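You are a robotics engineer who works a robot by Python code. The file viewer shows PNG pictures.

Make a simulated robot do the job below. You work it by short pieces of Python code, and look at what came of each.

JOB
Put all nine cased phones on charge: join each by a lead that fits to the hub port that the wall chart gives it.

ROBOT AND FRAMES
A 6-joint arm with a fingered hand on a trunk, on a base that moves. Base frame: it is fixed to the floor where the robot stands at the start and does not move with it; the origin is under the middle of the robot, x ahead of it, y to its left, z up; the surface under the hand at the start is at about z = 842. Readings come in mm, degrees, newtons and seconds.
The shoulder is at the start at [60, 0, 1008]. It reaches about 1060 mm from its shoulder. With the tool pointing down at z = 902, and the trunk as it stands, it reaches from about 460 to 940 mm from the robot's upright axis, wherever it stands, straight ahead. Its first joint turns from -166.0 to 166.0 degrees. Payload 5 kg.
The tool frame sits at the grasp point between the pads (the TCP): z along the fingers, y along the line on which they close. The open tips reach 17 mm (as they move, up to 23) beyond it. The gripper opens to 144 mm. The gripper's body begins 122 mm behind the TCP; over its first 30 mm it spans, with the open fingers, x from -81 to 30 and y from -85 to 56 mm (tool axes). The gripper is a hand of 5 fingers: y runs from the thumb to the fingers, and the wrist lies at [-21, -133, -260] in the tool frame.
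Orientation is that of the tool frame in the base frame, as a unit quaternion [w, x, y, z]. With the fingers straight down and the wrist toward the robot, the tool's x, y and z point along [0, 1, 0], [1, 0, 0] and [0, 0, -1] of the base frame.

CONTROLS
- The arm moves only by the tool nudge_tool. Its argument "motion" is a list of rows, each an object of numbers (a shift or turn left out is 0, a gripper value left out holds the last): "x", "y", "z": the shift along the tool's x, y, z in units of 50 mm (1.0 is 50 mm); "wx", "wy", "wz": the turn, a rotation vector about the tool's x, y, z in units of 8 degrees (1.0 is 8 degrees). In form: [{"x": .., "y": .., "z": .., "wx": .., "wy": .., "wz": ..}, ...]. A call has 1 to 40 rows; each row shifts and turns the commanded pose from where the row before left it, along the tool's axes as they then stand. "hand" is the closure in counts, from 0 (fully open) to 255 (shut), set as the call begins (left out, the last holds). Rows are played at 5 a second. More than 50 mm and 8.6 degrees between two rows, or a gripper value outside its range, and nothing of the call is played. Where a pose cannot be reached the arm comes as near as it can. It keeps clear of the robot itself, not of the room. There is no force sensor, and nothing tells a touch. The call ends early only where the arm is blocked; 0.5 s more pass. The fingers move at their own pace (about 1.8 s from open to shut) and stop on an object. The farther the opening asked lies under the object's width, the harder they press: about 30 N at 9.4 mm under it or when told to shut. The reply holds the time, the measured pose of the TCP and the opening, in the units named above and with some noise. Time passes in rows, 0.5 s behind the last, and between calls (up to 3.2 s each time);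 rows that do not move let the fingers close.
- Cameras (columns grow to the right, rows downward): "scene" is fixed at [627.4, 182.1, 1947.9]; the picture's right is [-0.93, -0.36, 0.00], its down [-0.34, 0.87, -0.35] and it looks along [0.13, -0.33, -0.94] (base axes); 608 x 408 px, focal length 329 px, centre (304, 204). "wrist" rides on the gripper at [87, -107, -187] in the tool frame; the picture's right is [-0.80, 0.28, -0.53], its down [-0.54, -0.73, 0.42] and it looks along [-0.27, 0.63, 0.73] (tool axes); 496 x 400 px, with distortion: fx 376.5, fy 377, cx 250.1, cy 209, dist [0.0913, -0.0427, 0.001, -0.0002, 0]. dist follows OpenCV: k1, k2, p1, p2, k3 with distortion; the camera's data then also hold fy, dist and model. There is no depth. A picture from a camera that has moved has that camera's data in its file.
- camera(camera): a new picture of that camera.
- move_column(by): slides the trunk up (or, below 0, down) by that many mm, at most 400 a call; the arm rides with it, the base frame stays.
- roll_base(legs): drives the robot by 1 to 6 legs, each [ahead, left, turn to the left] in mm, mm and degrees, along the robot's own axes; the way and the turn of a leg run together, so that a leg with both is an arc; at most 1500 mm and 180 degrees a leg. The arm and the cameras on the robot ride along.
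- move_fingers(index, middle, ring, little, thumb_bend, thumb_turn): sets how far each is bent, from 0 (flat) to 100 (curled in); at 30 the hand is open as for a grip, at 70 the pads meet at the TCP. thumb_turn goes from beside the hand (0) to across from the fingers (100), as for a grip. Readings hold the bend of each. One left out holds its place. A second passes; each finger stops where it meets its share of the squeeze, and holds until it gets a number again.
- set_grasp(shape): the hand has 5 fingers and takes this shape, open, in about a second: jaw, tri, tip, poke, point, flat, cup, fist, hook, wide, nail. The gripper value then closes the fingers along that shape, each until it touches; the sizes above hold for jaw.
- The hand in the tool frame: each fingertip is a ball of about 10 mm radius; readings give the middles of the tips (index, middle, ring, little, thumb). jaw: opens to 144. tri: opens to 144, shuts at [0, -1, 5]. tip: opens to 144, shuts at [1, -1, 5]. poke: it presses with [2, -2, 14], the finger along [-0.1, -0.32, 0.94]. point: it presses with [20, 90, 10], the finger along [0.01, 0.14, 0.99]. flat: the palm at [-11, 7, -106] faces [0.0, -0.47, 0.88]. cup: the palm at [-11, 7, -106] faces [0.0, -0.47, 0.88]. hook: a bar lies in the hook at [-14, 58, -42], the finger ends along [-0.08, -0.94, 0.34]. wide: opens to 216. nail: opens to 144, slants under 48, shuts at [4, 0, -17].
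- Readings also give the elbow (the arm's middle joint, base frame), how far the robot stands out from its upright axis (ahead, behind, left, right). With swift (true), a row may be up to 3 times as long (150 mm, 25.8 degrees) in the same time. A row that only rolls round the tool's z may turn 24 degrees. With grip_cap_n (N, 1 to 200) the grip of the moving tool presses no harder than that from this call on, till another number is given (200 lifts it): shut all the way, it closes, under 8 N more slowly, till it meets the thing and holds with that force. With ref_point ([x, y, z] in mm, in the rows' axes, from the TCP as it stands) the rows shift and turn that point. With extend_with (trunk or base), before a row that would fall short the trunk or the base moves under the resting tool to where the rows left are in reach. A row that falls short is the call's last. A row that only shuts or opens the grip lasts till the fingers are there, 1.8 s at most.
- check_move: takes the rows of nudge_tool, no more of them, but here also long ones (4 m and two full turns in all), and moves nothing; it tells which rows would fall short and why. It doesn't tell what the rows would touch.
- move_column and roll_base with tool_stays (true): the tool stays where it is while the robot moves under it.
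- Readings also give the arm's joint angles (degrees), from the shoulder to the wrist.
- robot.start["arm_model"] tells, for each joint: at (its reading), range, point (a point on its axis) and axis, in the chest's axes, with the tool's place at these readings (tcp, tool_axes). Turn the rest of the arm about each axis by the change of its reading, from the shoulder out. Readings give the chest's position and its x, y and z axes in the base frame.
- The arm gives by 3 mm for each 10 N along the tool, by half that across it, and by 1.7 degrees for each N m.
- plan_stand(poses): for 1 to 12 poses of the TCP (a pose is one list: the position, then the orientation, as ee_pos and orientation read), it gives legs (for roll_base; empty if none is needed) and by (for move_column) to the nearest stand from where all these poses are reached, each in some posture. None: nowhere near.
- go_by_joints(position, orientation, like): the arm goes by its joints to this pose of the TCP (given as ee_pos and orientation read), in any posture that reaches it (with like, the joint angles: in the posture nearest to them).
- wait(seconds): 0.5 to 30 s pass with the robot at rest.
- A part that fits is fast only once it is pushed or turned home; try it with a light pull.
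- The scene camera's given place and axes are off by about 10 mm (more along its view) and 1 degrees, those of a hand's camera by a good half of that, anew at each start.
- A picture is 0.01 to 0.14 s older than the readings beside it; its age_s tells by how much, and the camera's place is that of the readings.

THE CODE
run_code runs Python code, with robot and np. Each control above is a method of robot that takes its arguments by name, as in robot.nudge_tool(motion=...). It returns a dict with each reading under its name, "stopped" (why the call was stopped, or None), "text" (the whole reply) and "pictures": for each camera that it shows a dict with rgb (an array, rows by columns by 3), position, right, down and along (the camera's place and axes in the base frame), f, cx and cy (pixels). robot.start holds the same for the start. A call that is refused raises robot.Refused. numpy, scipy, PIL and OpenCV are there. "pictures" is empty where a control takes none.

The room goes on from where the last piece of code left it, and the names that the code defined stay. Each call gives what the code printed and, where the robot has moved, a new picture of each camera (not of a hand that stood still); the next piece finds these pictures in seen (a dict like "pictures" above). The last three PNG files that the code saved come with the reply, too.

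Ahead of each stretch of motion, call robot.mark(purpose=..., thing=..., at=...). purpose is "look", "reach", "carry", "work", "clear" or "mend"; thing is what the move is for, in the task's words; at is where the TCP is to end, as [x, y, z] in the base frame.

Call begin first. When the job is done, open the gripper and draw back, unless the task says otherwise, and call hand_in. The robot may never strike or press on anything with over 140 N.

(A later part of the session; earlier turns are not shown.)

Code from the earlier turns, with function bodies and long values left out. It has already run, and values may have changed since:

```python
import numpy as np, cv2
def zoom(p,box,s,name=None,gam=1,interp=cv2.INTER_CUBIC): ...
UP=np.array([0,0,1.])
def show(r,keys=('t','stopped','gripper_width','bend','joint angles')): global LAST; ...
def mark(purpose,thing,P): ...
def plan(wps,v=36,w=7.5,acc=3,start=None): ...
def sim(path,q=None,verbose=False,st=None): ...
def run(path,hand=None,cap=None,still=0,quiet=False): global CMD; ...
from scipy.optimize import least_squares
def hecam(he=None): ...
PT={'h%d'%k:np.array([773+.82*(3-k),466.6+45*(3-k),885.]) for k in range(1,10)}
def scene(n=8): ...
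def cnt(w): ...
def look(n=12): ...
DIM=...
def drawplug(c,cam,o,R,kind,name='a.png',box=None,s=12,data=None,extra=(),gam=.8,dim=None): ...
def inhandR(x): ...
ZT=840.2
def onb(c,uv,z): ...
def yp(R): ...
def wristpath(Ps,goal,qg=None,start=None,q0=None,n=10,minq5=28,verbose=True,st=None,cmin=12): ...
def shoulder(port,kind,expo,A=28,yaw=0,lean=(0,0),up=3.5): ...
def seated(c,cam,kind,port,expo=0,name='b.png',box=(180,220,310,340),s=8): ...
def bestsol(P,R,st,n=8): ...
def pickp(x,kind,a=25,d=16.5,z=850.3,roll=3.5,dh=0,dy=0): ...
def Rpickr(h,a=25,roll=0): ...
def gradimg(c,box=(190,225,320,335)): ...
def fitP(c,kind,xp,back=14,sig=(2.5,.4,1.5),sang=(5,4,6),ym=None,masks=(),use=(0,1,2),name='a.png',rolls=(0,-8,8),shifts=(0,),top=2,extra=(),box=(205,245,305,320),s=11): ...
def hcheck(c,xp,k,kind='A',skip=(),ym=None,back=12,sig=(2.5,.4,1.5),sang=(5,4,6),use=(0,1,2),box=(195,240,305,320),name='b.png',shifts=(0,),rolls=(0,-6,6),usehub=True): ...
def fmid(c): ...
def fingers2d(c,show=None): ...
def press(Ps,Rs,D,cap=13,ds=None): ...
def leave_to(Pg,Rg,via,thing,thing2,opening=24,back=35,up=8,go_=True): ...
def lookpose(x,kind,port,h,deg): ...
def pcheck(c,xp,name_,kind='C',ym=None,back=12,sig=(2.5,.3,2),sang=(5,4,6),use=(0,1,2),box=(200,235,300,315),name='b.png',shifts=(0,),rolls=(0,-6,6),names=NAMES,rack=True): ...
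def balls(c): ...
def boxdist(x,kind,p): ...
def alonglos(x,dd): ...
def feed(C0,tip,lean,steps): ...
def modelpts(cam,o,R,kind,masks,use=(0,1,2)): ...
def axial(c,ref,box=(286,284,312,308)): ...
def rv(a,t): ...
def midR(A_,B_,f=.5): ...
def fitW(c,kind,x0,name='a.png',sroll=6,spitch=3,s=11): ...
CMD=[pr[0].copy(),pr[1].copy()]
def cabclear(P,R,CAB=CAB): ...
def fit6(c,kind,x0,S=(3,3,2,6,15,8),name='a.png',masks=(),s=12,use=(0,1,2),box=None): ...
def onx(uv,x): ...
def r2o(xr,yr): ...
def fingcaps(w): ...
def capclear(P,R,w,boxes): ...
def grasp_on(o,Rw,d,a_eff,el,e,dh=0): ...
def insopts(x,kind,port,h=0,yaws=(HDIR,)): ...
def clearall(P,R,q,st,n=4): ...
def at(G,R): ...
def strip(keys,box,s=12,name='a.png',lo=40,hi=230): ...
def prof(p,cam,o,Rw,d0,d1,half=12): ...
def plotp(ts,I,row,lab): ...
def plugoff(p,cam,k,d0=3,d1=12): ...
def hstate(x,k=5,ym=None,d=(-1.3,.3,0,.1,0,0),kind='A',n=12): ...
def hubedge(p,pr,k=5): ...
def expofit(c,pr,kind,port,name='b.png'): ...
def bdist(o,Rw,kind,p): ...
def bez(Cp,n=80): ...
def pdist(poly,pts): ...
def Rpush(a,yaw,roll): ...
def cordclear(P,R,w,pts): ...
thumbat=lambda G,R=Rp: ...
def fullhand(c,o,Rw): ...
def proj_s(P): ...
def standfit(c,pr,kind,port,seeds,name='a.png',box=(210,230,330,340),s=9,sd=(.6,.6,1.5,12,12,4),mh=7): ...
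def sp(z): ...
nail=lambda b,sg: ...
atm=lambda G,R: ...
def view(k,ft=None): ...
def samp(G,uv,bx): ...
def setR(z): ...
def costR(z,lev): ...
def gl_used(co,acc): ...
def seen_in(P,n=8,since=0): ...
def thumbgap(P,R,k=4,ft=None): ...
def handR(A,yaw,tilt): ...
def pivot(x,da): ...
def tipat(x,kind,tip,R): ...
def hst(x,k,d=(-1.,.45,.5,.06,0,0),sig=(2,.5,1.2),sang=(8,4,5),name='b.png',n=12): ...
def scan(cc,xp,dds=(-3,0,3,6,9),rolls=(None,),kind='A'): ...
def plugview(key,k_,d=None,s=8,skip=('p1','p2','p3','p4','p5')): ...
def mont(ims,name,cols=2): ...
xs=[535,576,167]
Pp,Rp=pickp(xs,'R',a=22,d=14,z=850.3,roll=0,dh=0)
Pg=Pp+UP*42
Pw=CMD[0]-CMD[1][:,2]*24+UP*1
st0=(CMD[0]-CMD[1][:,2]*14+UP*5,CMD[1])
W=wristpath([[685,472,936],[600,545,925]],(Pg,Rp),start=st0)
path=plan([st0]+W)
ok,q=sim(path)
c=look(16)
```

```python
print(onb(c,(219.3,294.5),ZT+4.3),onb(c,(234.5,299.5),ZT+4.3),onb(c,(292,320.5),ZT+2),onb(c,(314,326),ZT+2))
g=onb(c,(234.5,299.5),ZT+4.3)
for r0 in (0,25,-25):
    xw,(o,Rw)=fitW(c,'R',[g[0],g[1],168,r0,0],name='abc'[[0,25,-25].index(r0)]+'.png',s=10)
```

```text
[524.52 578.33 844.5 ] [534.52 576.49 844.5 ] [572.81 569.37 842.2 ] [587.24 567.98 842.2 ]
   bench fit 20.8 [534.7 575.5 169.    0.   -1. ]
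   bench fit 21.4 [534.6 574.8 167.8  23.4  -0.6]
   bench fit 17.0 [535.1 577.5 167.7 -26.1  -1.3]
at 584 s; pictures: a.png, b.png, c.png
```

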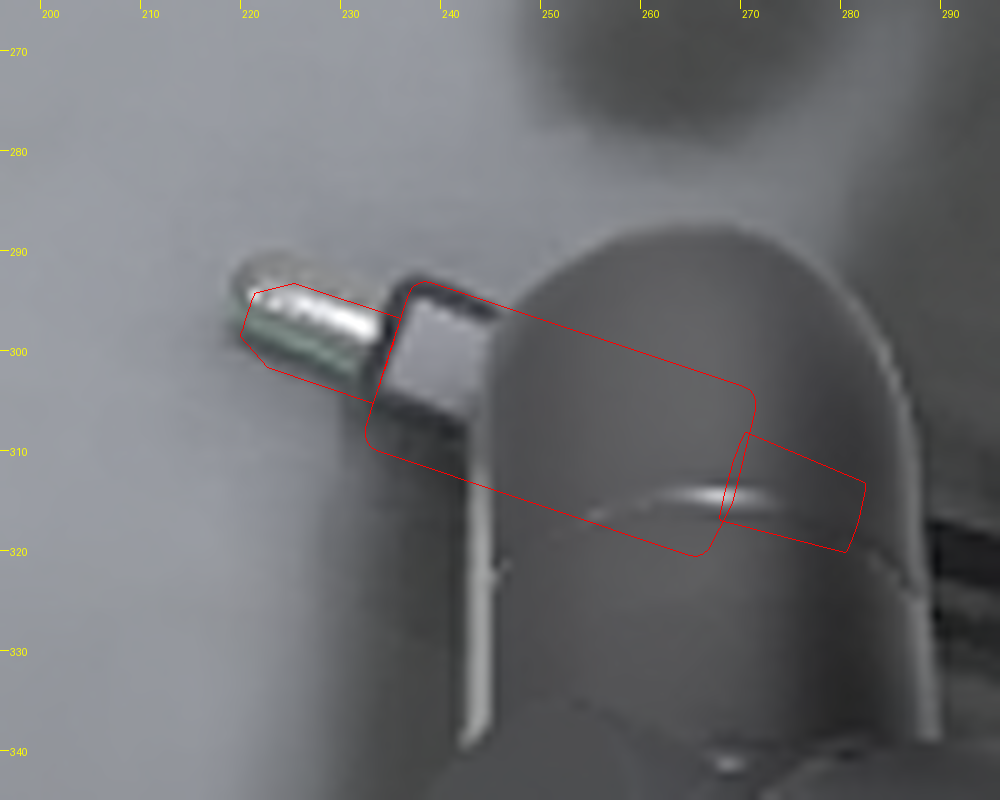

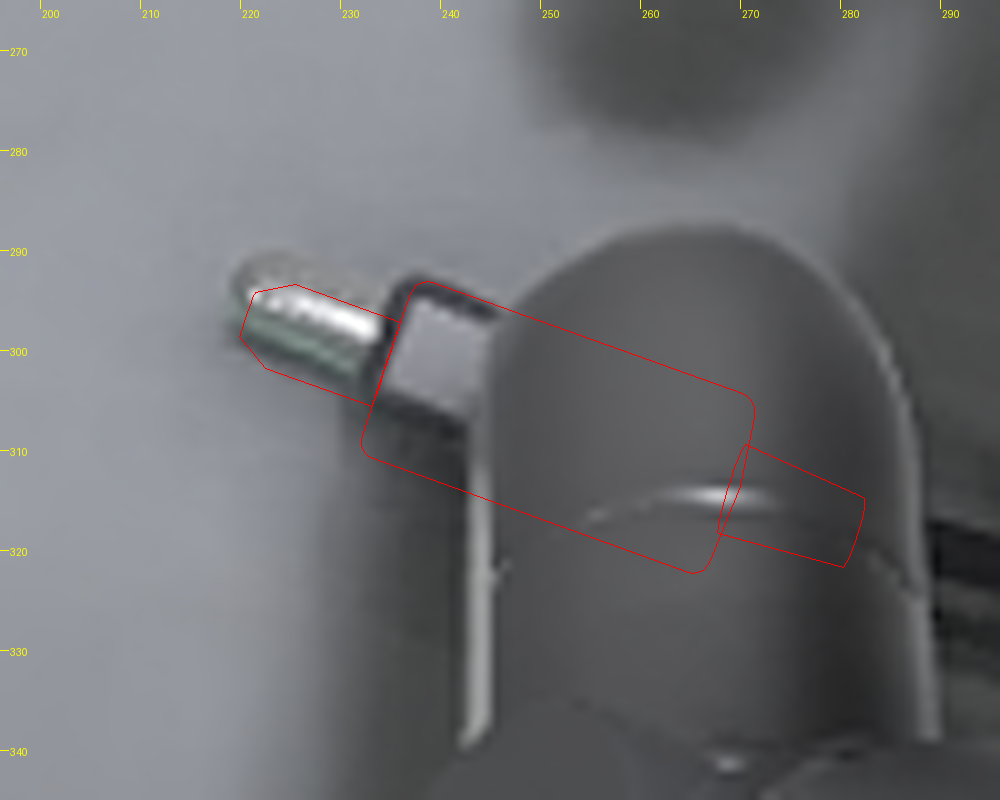

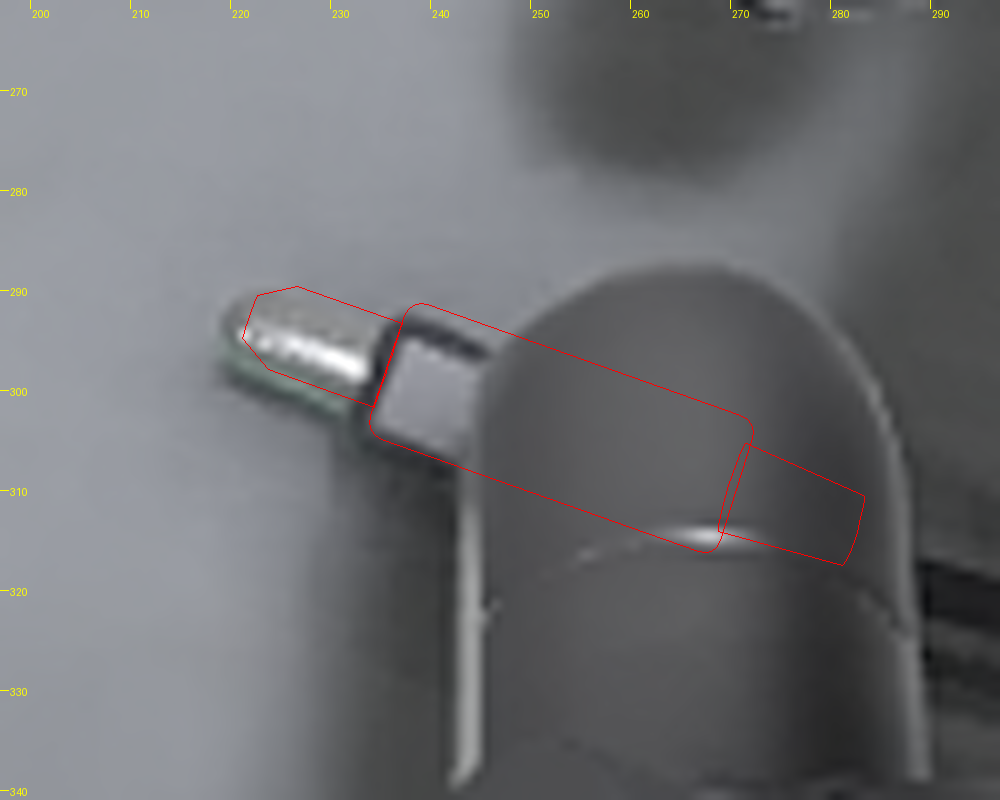

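```python
xs=[534.4,575.4,169.5]
Pp,Rp=pickp(xs,'R',a=20,d=15.5,z=850.2,roll=1,dh=0)
path=plan([(Pp+UP*12,Rp),(Pp,Rp)],v=16,acc=2); ok,q=sim(path); assert ok
mark('reach','round plug of the black lead (yellow phone)',Pp)
run(path,hand=cnt(20))
c=look(16); zoom(c,(190,220,320,330),8,'a.png',gam=.7); print(np.round(LAST['fingertips'],1)[[0,4]], (c['pr'][0]+np.array(LAST['fingertips'])[[0,4]]@c['pr'][1].T).round(1))
```

```text
sim: rows 4 err 0.0 jump 3 margin 33 q5 62..65 clear 15 ('curl2', 'table') q [  32.   37.    0.  113. -106.  -62.   85.]
TCP [546.8 573.  834.5] t=585.0 stopped=None gripper_width=19.5 bend=[73.0, 93.0, 95.0, 96.0, 50.0, 100.0] joint angles=[32.3, 37.4, 0.0, 112.5, -106.8, -62.3, 86.2]
   meas-cmd [-0.6 -0.5  1.4] [-0.16  0.27 -0.2 ]
W269 pose-cmd [-0.9 -0.7  1.8] [-0.17  0.36 -0.17] fk-cmd [ 1.9 -0.3  1.9]
[[  3.9  19.5 -15.9]
 [  3.5 -20.8 -18.2]] [[551.8 591.4 851.4]
 [545.5 551.6 852.9]]
at 585 s; pictures: scene, wrist, a.png
```

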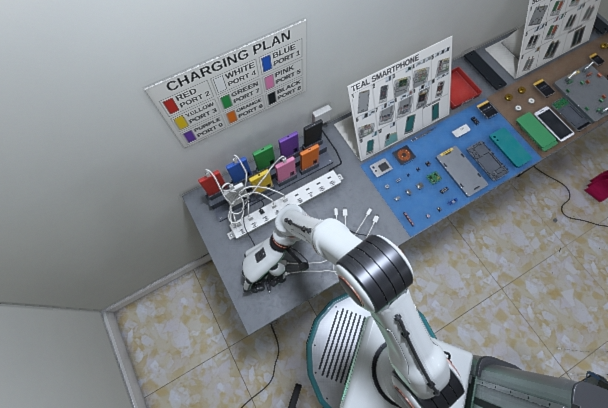

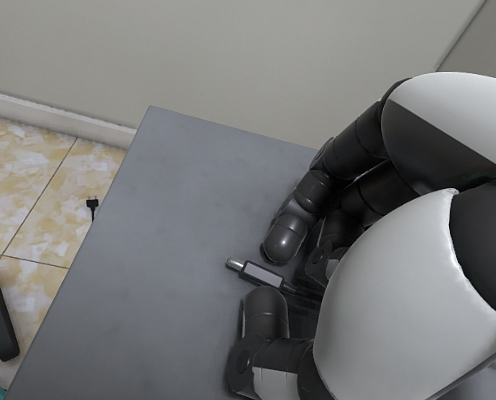

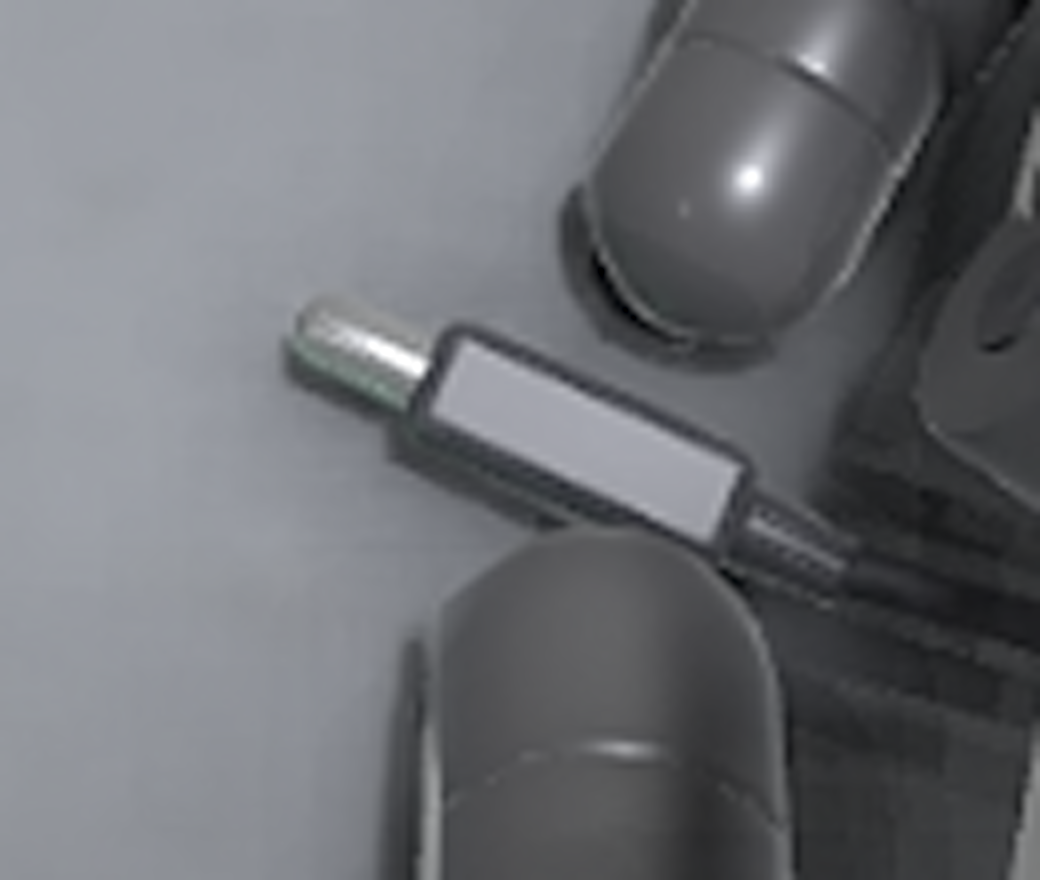

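```python
for r0,n_ in ((-25,'a'),(-5,'b'),(-40,'c')):
    xw,(o,Rw)=fitW(c,'R',[534.4,575.4,167,r0,0],name=n_+'.png',s=10,sroll=4)
```

```text
bench fit 45.4 [534.1 576.1 165.4 -27.2   0. ]
   bench fit 51.4 [533.9 575.1 168.6  -1.8  -0.1]
   bench fit 53.6 [533.9 575.7 166.  -39.3   0.3]
at 585 s; pictures: a.png, b.png, c.png
```

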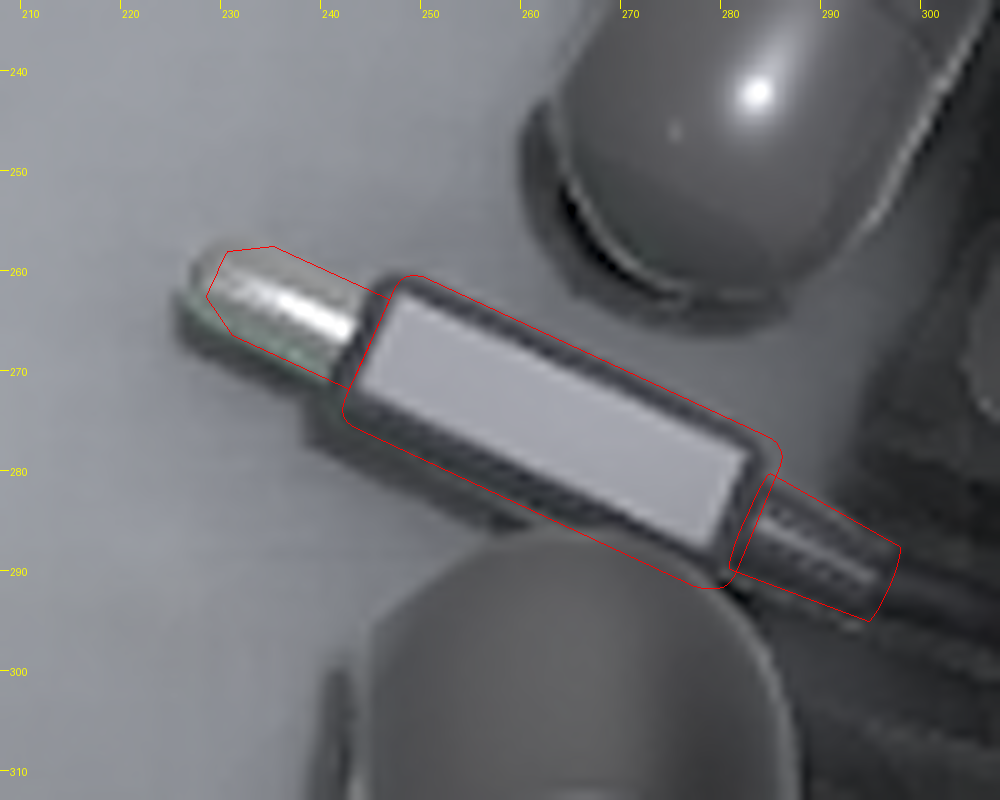

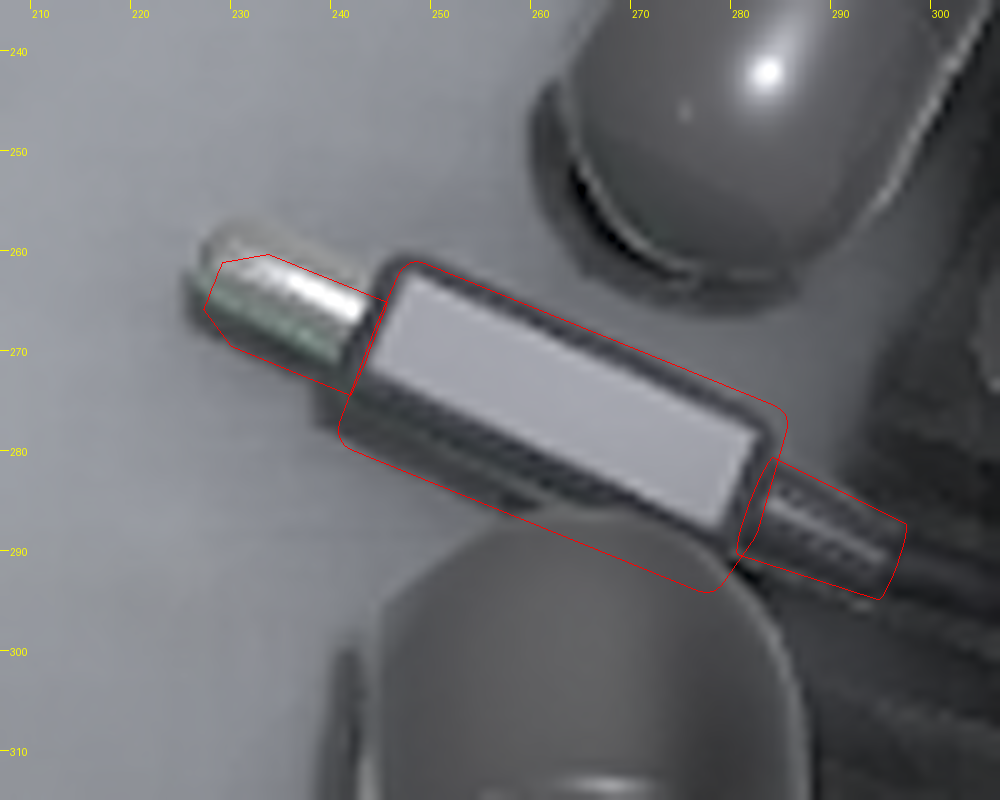

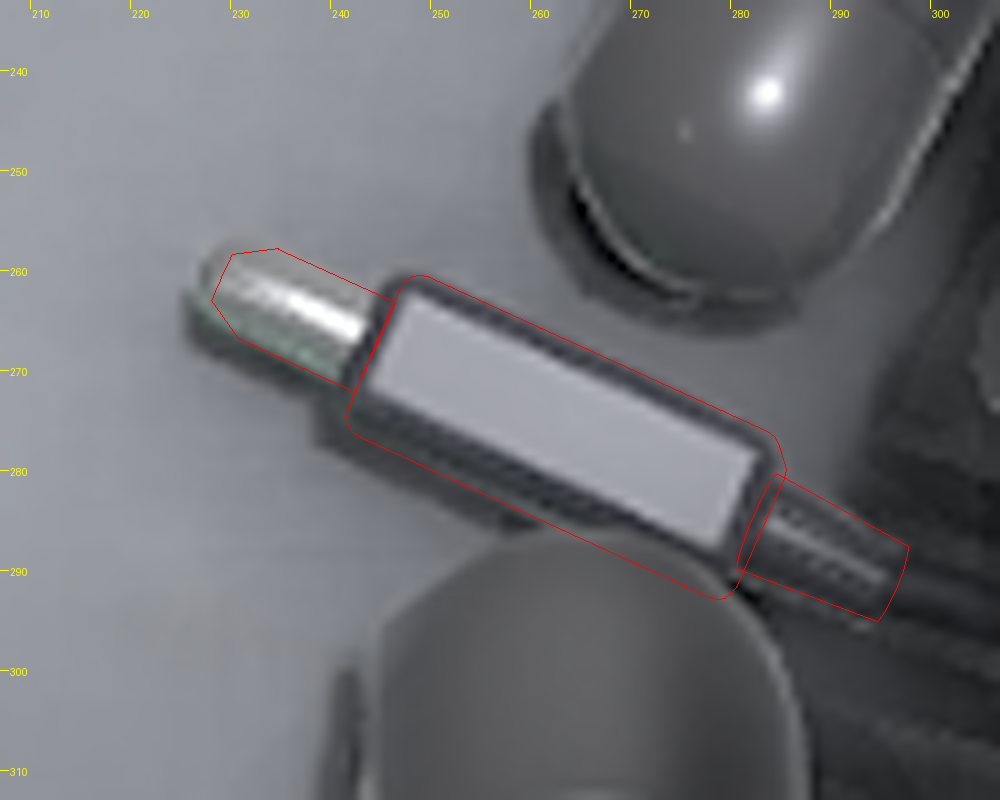

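```python
DIM['R'].update(Ws=5.8,Ts=5.8,rs=2.9,Lb=23.3,rb=1.3)
run([(CMD[0]-UP*.6,CMD[1])],hand=255,cap=12,still=4)
c=look(16); zoom(c,(190,220,320,330),8,'b.png',gam=.7); print(np.round(LAST['fingertips'],1)[[0,4]], (c['pr'][0]+np.array(LAST['fingertips'])[[0,4]]@c['pr'][1].T).round(1))
x6,(o,Rw),sc_=fit6(c,'R',[533.9,575.5,845,168,0,0],S=(3,3,1.2,6,15,8))
x=fullhand(c,o,Rw); print(x.round(1),[round(float(boxdist(x,'R',b)),1) for b in balls(c)],[(inhandR(x).T@(b-x[:3])).round(1) for b in balls(c)])
```

```text
TCP [547.3 573.8 833. ] t=586.9 stopped=None gripper_width=4.8 bend=[75.0, 100.0, 100.0, 100.0, 53.0, 100.0] joint angles=[32.3, 37.5, 0.0, 112.5, -106.7, -62.3, 86.0]
   meas-cmd [-0.   0.3  0.5] [-0.06  0.39 -0.06]
W270 pose-cmd [-0.4  0.7  0.8] [ 0.01  0.35 -0.13] fk-cmd [ 1.7 -0.2  1.8]
[[  4.8  10.9 -16.2]
 [  3.1 -13.8 -18.9]] [[550.  584.4 850.4]
 [547.9 559.6 851.9]]
   6-fit 28.7 [533.2 574.  845.  173.8   3.3   3.7]
[16.7 -2.5 -6.2 16.5 -4.4  4.6] [8.3, 9.6] [array([-15. ,  11.6,  -7.2]), array([-15. , -12.9,  -7.5])]
at 587 s; pictures: scene, wrist, b.png, a.png
```

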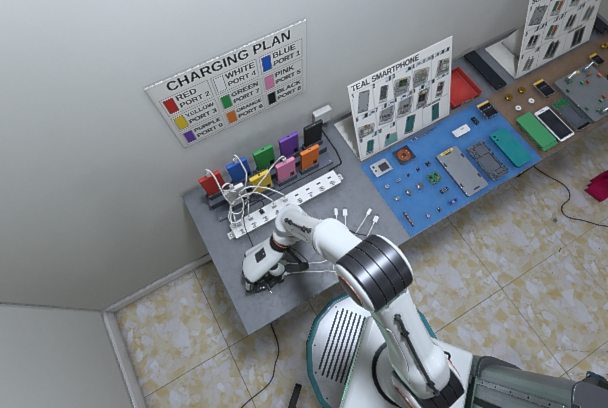

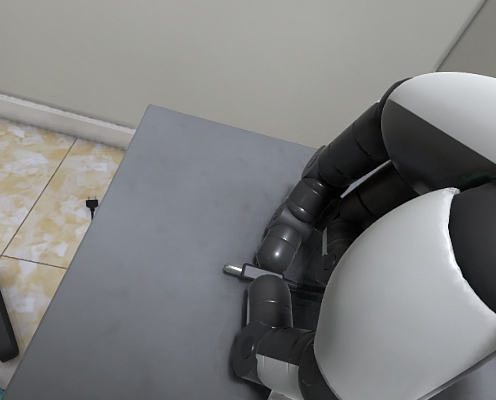

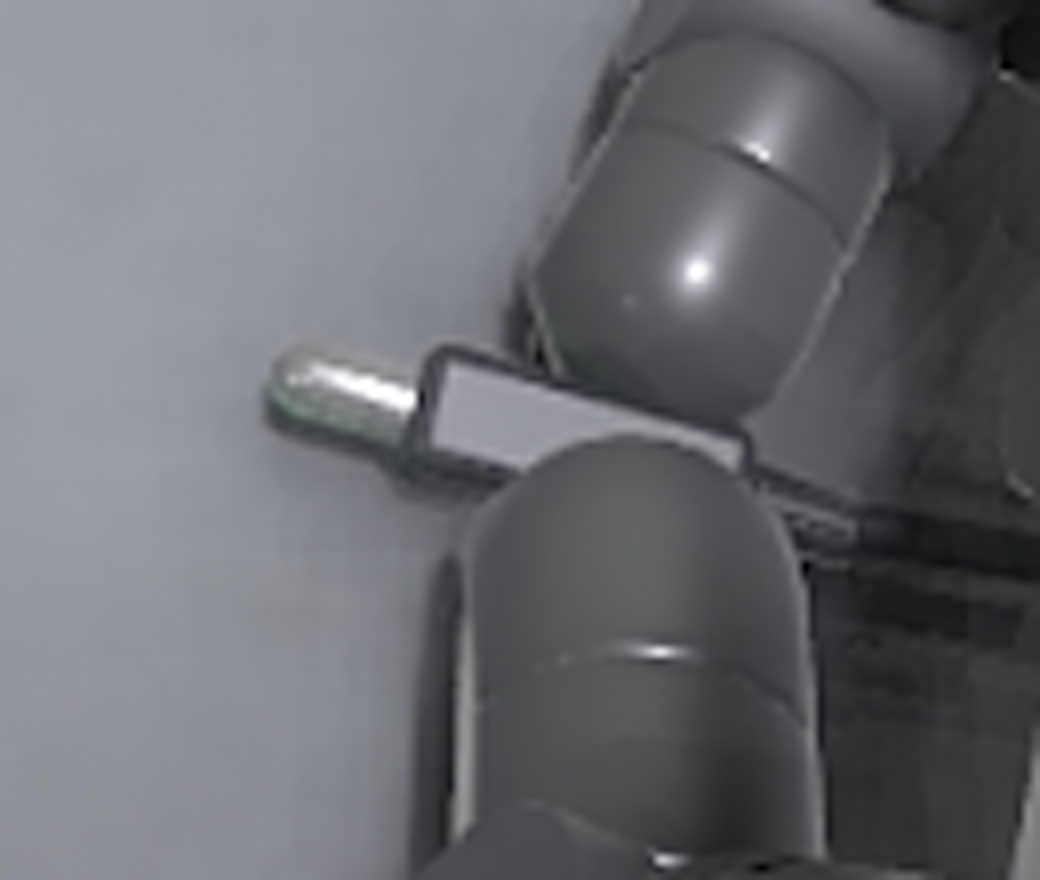

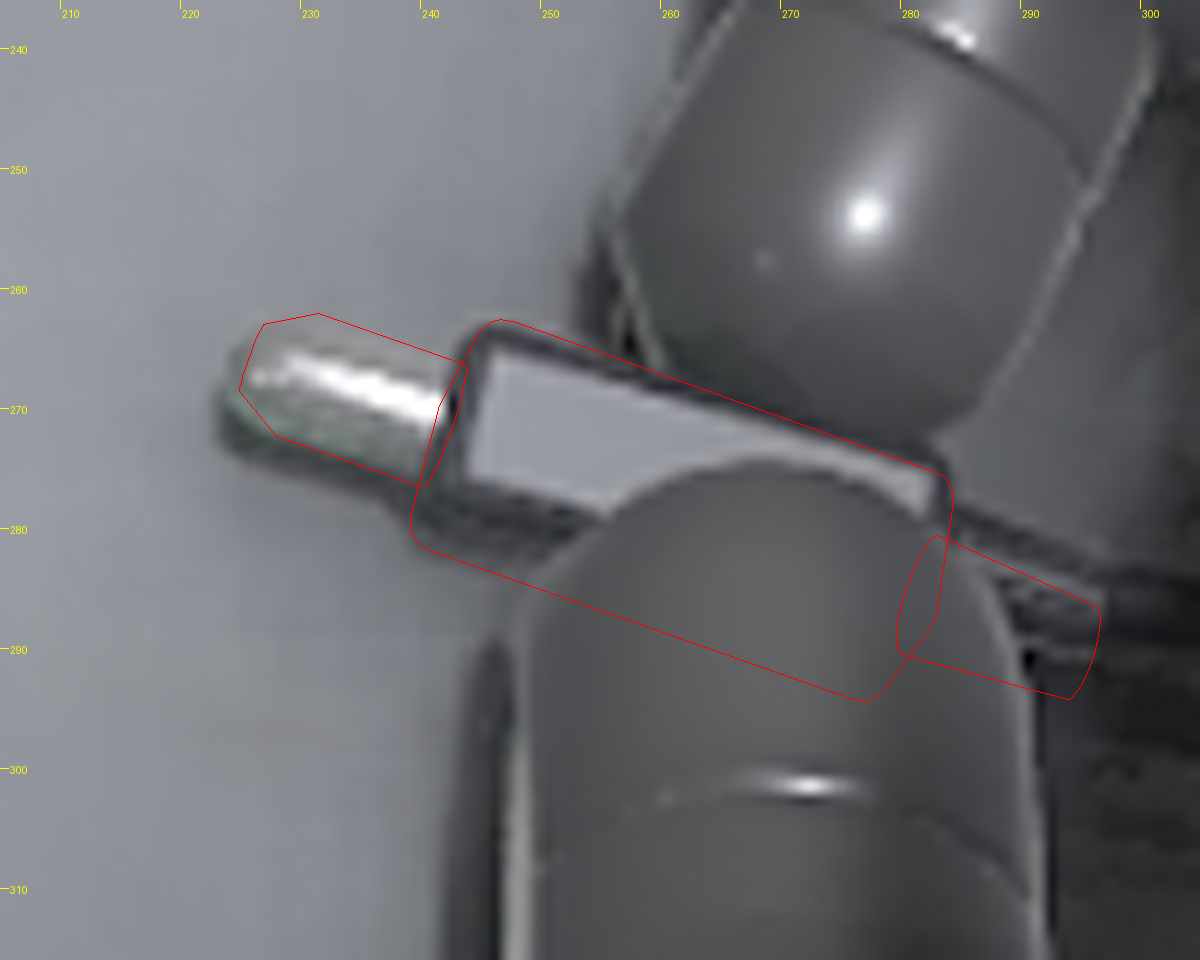

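```python
for r0,n_ in ((-28,'a'),(-15,'b'),(-40,'c')):
    x6,(o,Rw),sc_=fit6(c,'R',[533.2,574,846,174,r0,0],S=(3,3,1.2,6,5,4),name=n_+'.png')
    x=fullhand(c,o,Rw); print(x.round(1),[round(float(boxdist(x,'R',b)),1) for b in balls(c)],[(inhandR(x).T@(b-x[:3])).round(1) for b in balls(c)])
```

```text
6-fit 31.5 [532.6 573.8 845.9 174.5 -20.5  -1.3]
[ 17.5  -2.8  -6.9  21.6  -5.2 -19.6] [8.5, 8.2] [array([-16.2,  12.8,   0.3]), array([-16. ,  -9.5,  -9.9])]
   6-fit 34.0 [532.6 573.8 845.8 174.5 -15.9  -1.3]
[ 17.5  -2.8  -6.9  21.5  -5.2 -15. ] [8.5, 8.2] [array([-16.2,  12.8,  -0.8]), array([-16. , -10.3,  -9.2])]
   6-fit 34.9 [532.6 573.8 845.9 174.7 -38.8  -1.5]
[ 17.5  -2.8  -7.   21.7  -5.3 -38. ] [7.7, 8.5] [array([-16.3,  11.9,   4.4]), array([-16. ,  -6.1, -12.4])]
at 587 s; pictures: a.png, b.png, c.png
```

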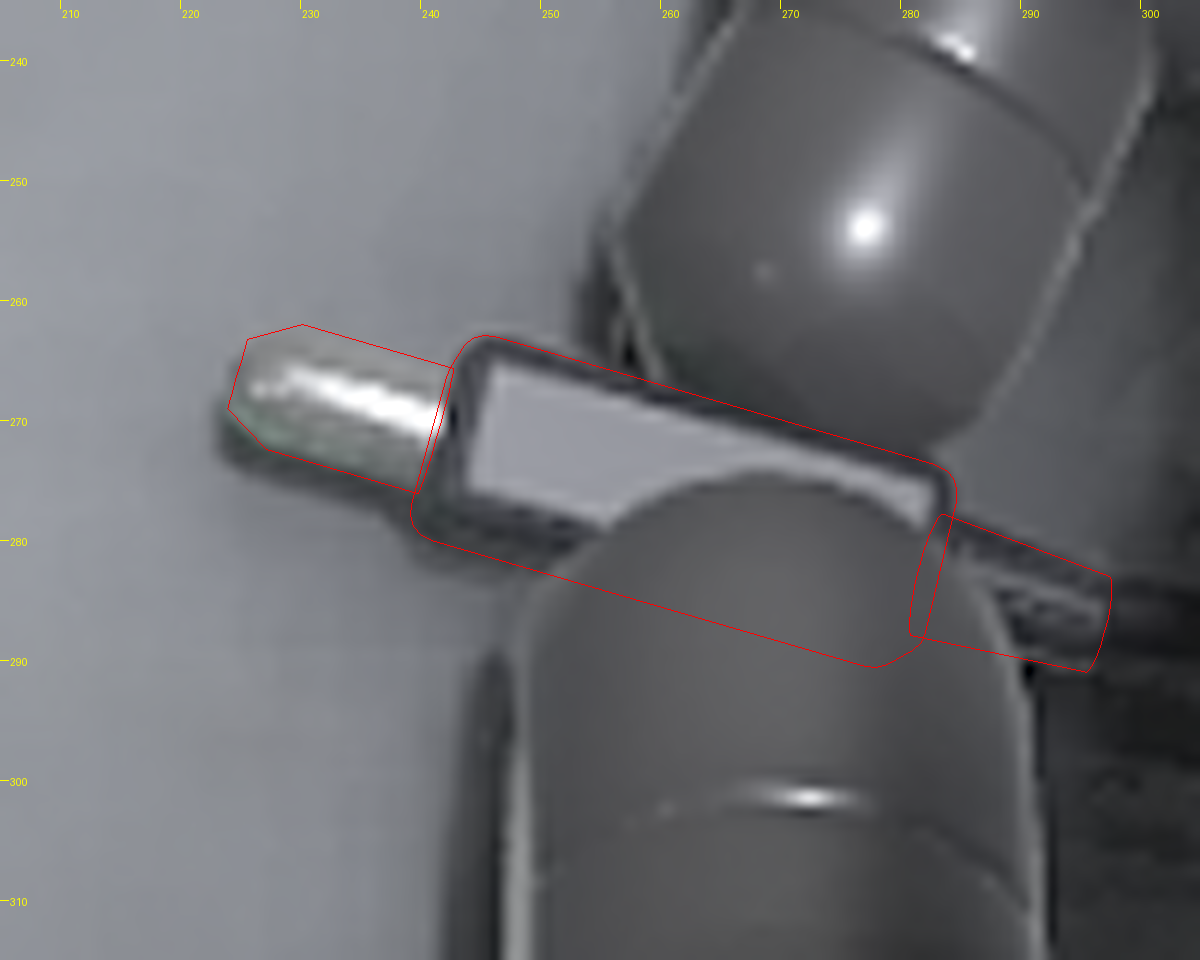

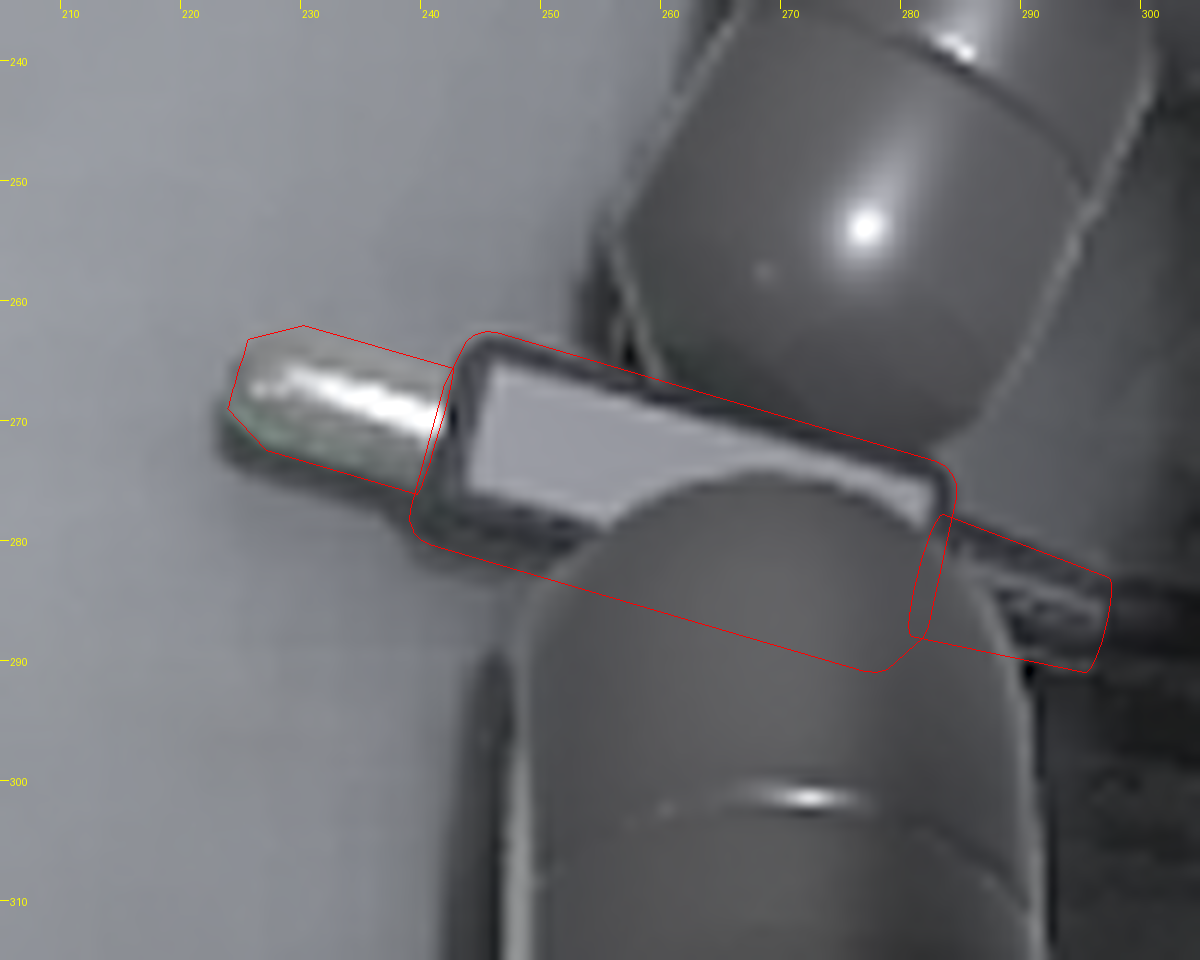

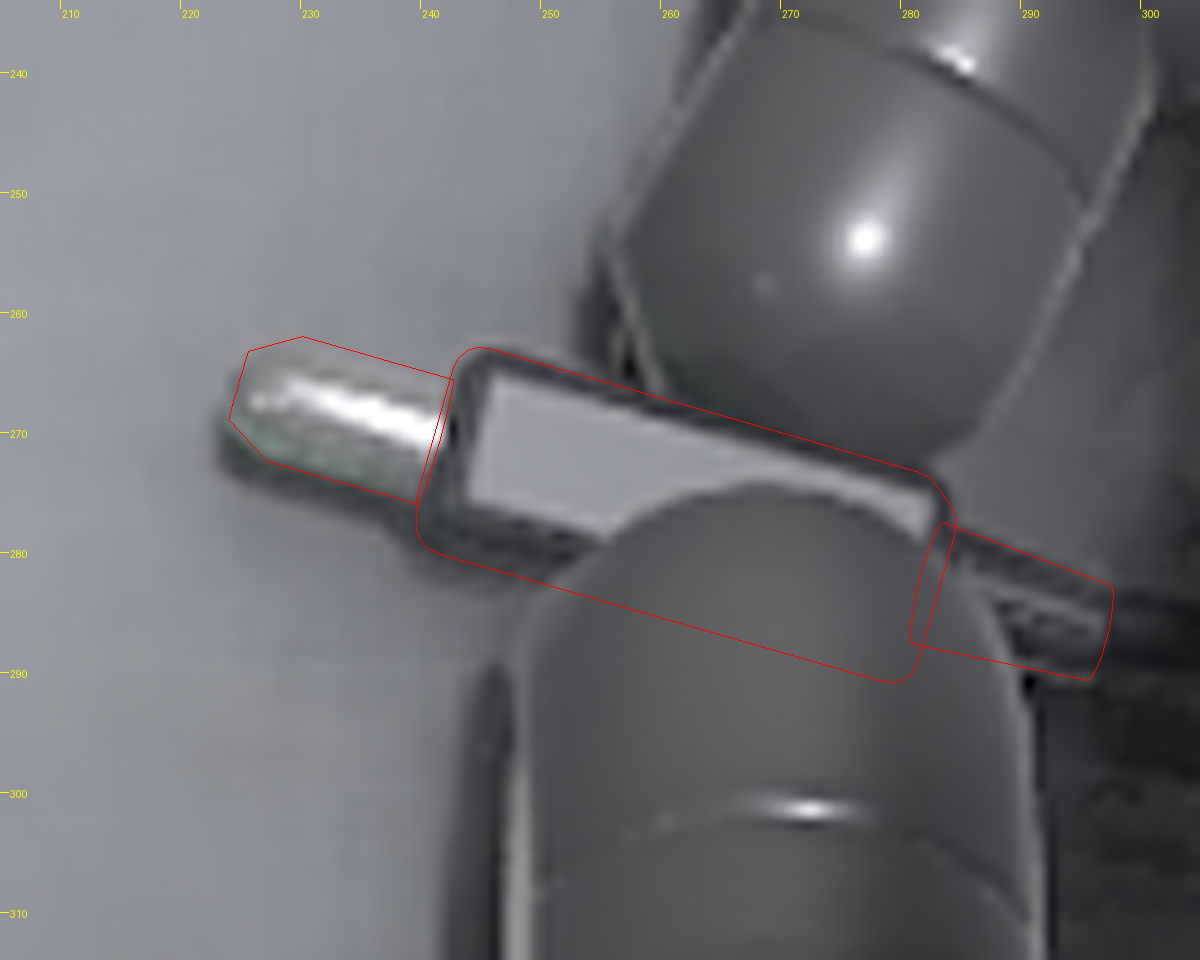

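```python
x=np.array([17.5,-2.8,-6.9,21.5,-5.2,-17.])
sc=scene(24); zoom(sc,(195,145,315,255),9,'a.png',gam=.8)
print(seen_in(PT['yellow'],n=10,since=100))
for k_ in (267,):
    zoom(view('W%d'%k_),(200,60,360,330),4,'b.png',gam=.7)
```

```text
[(116, 'W135', [201, 380]), (116, 'W136', [202, 381]), (116, 'W137', [205, 383]), (116, 'W142', [224, 383]), (117, 'W127', [185, 368]), (117, 'W139', [217, 390]), (117, 'W140', [217, 390]), (117, 'W141', [230, 379]), (118, 'W128', [200, 376]), (118, 'W129', [204, 377])]
at 587 s; pictures: a.png, b.png
```

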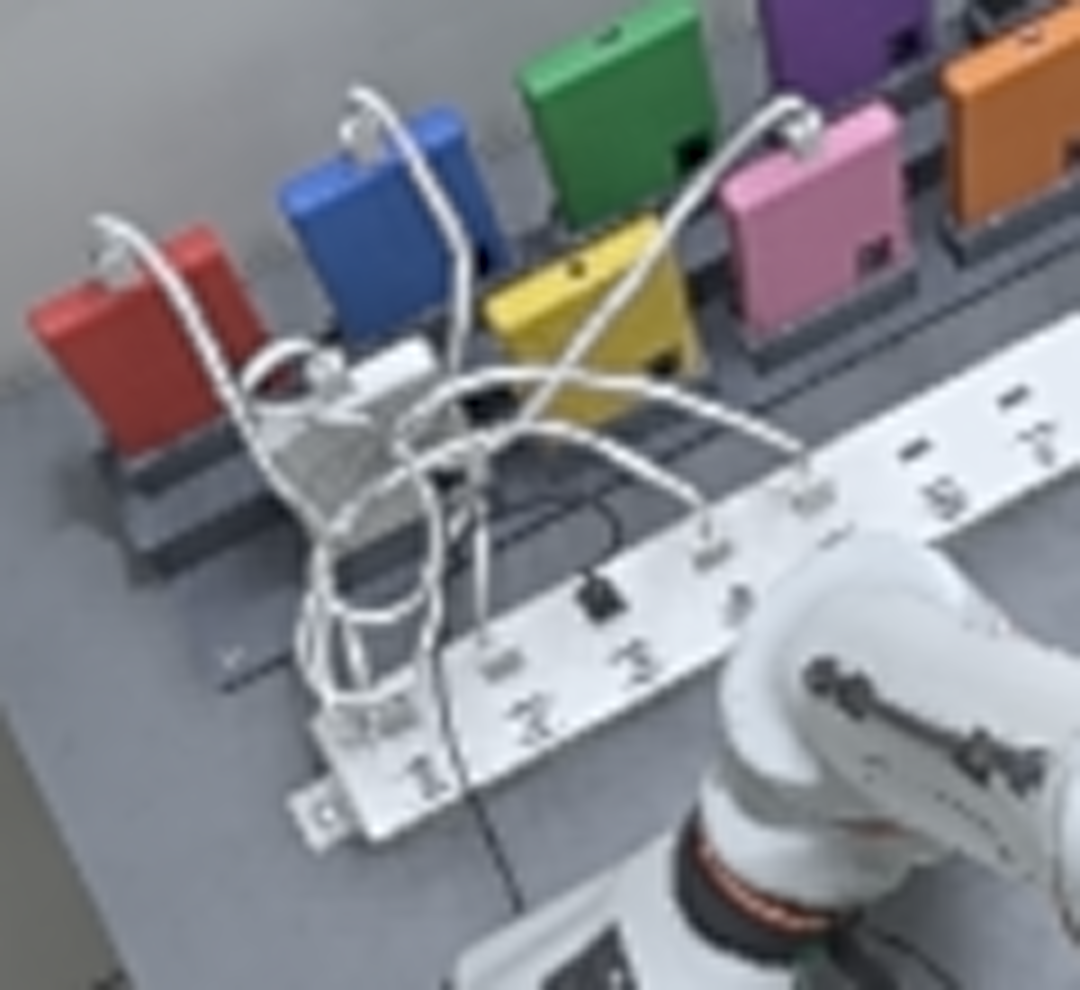

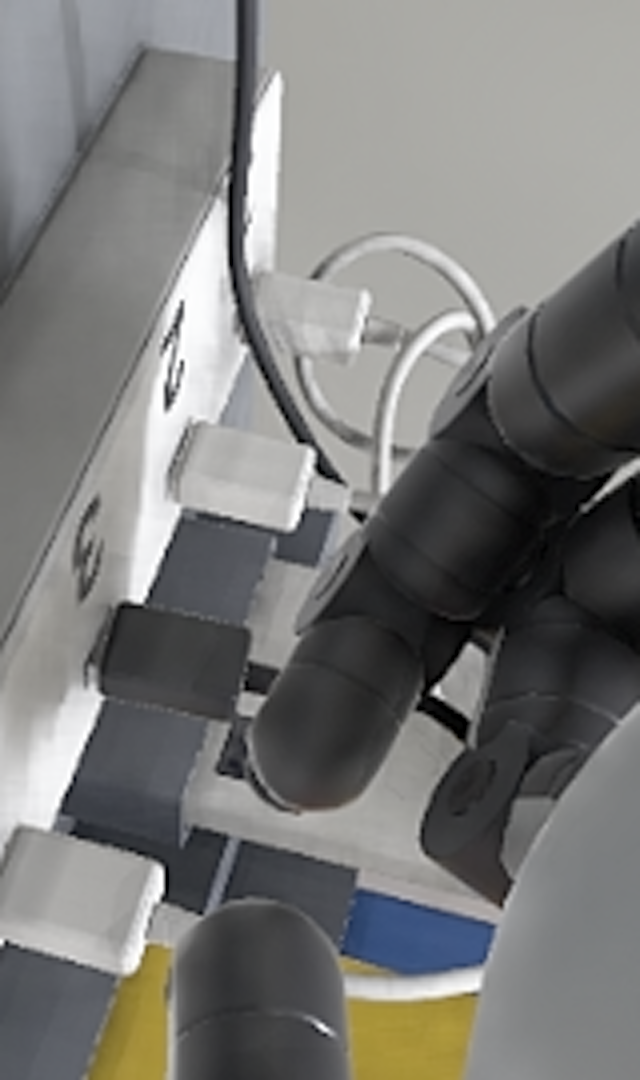

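```python
def vertR(x,yaw,lean=(0,0)):
    "hand orientation of the given yaw in which the held plug points straight down (lean: where its tip points, degrees)"
    u=inhandR(x)[:,0]; s=least_squares(lambda z:(handR(z[0],yaw,z[1])@u)[:2]-np.radians(lean),[x[3],0.]); return handR(s.x[0],yaw,s.x[1]),s.x
Ri,at=vertR(x,0); print(at)
Pi=tipat(x,'R',PT['yellow']+UP*14,Ri); print(Pi)
mark('carry','round plug of the black lead to the yellow phone',tipat(x,'R',PT['yellow']-UP*9,Ri))
C0=CMD[0].copy()
run([(C0+[0,0,4],CMD[1]),(C0+[1,0,12],CMD[1]),(C0+[4,-1,20],CMD[1]),(C0+[6,-1,24],CMD[1])])
c=look(8); x=fitP(c,'R',x,back=16,sig=(2,.4,1.5),rolls=(0,-10,10)); print([round(float(boxdist(x,'R',b)),1) for b in balls(c)],[(inhandR(x).T@(b-x[:3])).round(1) for b in balls(c)])
```

```text
[21.5  5.2]
[ 861.79  425.11 1029.88]
TCP [552.8 571.9 857.4] t=588.1 stopped=None gripper_width=1.9 bend=[74.0, 100.0, 100.0, 100.0, 54.0, 100.0] joint angles=[32.5, 35.0, 0.0, 112.1, -107.8, -64.5, 89.5]
   meas-cmd [-0.6 -0.6  0.9] [-0.06  0.39 -0.06]
W271 pose-cmd [-0.7 -1.2  1.1] [-0.05  0.34 -0.13] fk-cmd [0.9 0.1 1.2]
   fit 28.2 [ 17.7  -2.2  -6.8  21.6  -3.3 -20.9] tip [26.4 -2.7 -3.4]
   fit 28.2 [ 17.7  -2.2  -6.7  22.5  -3.  -20. ] tip [26.3 -2.7 -3.1]
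[7.5, 7.2] [array([-16.3,  11.8,  -0.1]), array([-15.8,  -8.9,  -9.1])]
at 588 s; pictures: scene, wrist, a.png
```

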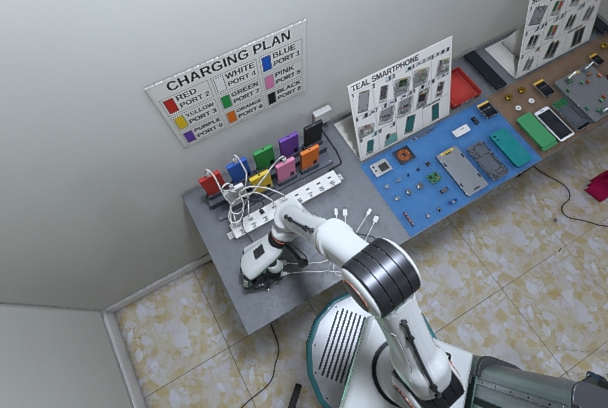

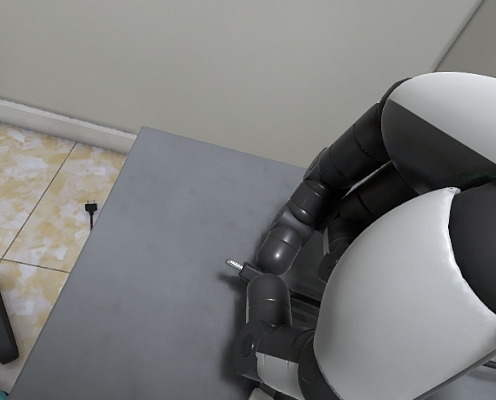

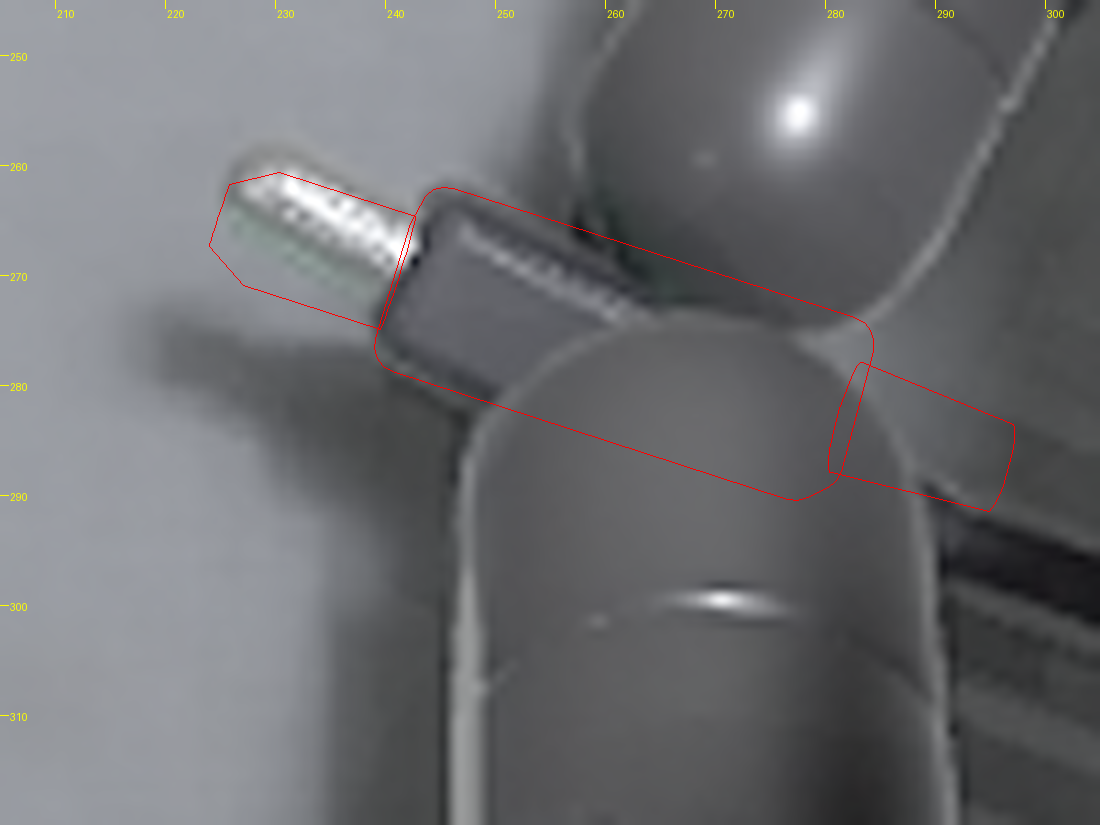

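```python
res=[]
for r0 in (-35,-50,-65):
  for a0 in (5,14):
    x0=np.array([17.,-2.2,-6.5,a0,0,r0]); x_=fitP(c,'R',x0,back=10,sig=(2,.8,2.5),sang=(8,6,8),rolls=(0,),name=None,top=1); res.append(x_)
    print('     ',[round(float(boxdist(x_,'R',b)),1) for b in balls(c)],[(inhandR(x_).T@(b-x_[:3])).round(1) for b in balls(c)])
drawplug(c,hecam(),res[2][:3],inhandR(res[2]),'R','a.png',box=(205,245,305,320),s=11,gam=.65); print(balls(c))
```

```text
fit 30.3 [ 16.5  -2.1  -5.6   3.1  -0.8 -37.9] tip [25.8 -2.2 -5.1]
      [11.3, 11.5] [array([-12.4,  15.6,  -0.9]), array([-12.5,  -1.5, -15.8])]
   fit 33.3 [ 17.   -2.6  -6.8   7.   -2.7 -28.4] tip [26.2 -3.  -5.7]
      [9.8, 9.3] [array([-13.8,  14.1,  -1.5]), array([-13.3,  -5.1, -13.4])]
   fit 28.4 [ 16.6  -2.4  -6.    2.9  -0.8 -39.1] tip [25.9 -2.5 -5.5]
      [11.2, 11.0] [array([-12.5,  15.5,  -0.1]), array([-12.6,  -1.2, -15.3])]
   fit 29.8 [ 17.1  -2.6  -7.1   6.7  -3.3 -48.1] tip [26.3 -3.2 -6. ]
      [9.4, 10.0] [array([-14. ,  13.7,   3.3]), array([-13.2,  -0.5, -14.3])]
   fit 24.8 [ 16.7  -2.3  -5.8   3.7  -0.4 -63.7] tip [26.  -2.4 -5.2]
      [10.4, 10.4] [array([-12.7,  14.2,   6.4]), array([-13. ,   5.3, -14.4])]
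   fit 26.9 [ 17.   -2.4  -6.7   7.7  -2.5 -67.8] tip [26.2 -2.8 -5.4]
      [8.7, 9.5] [array([-14. ,  11.9,   7.6]), array([-13.5,   4.5, -13.7])]
[[  4.77   9.76 -16.5 ]
 [  4.45 -12.8  -17.8 ]]
at 588 s; pictures: a.png
```

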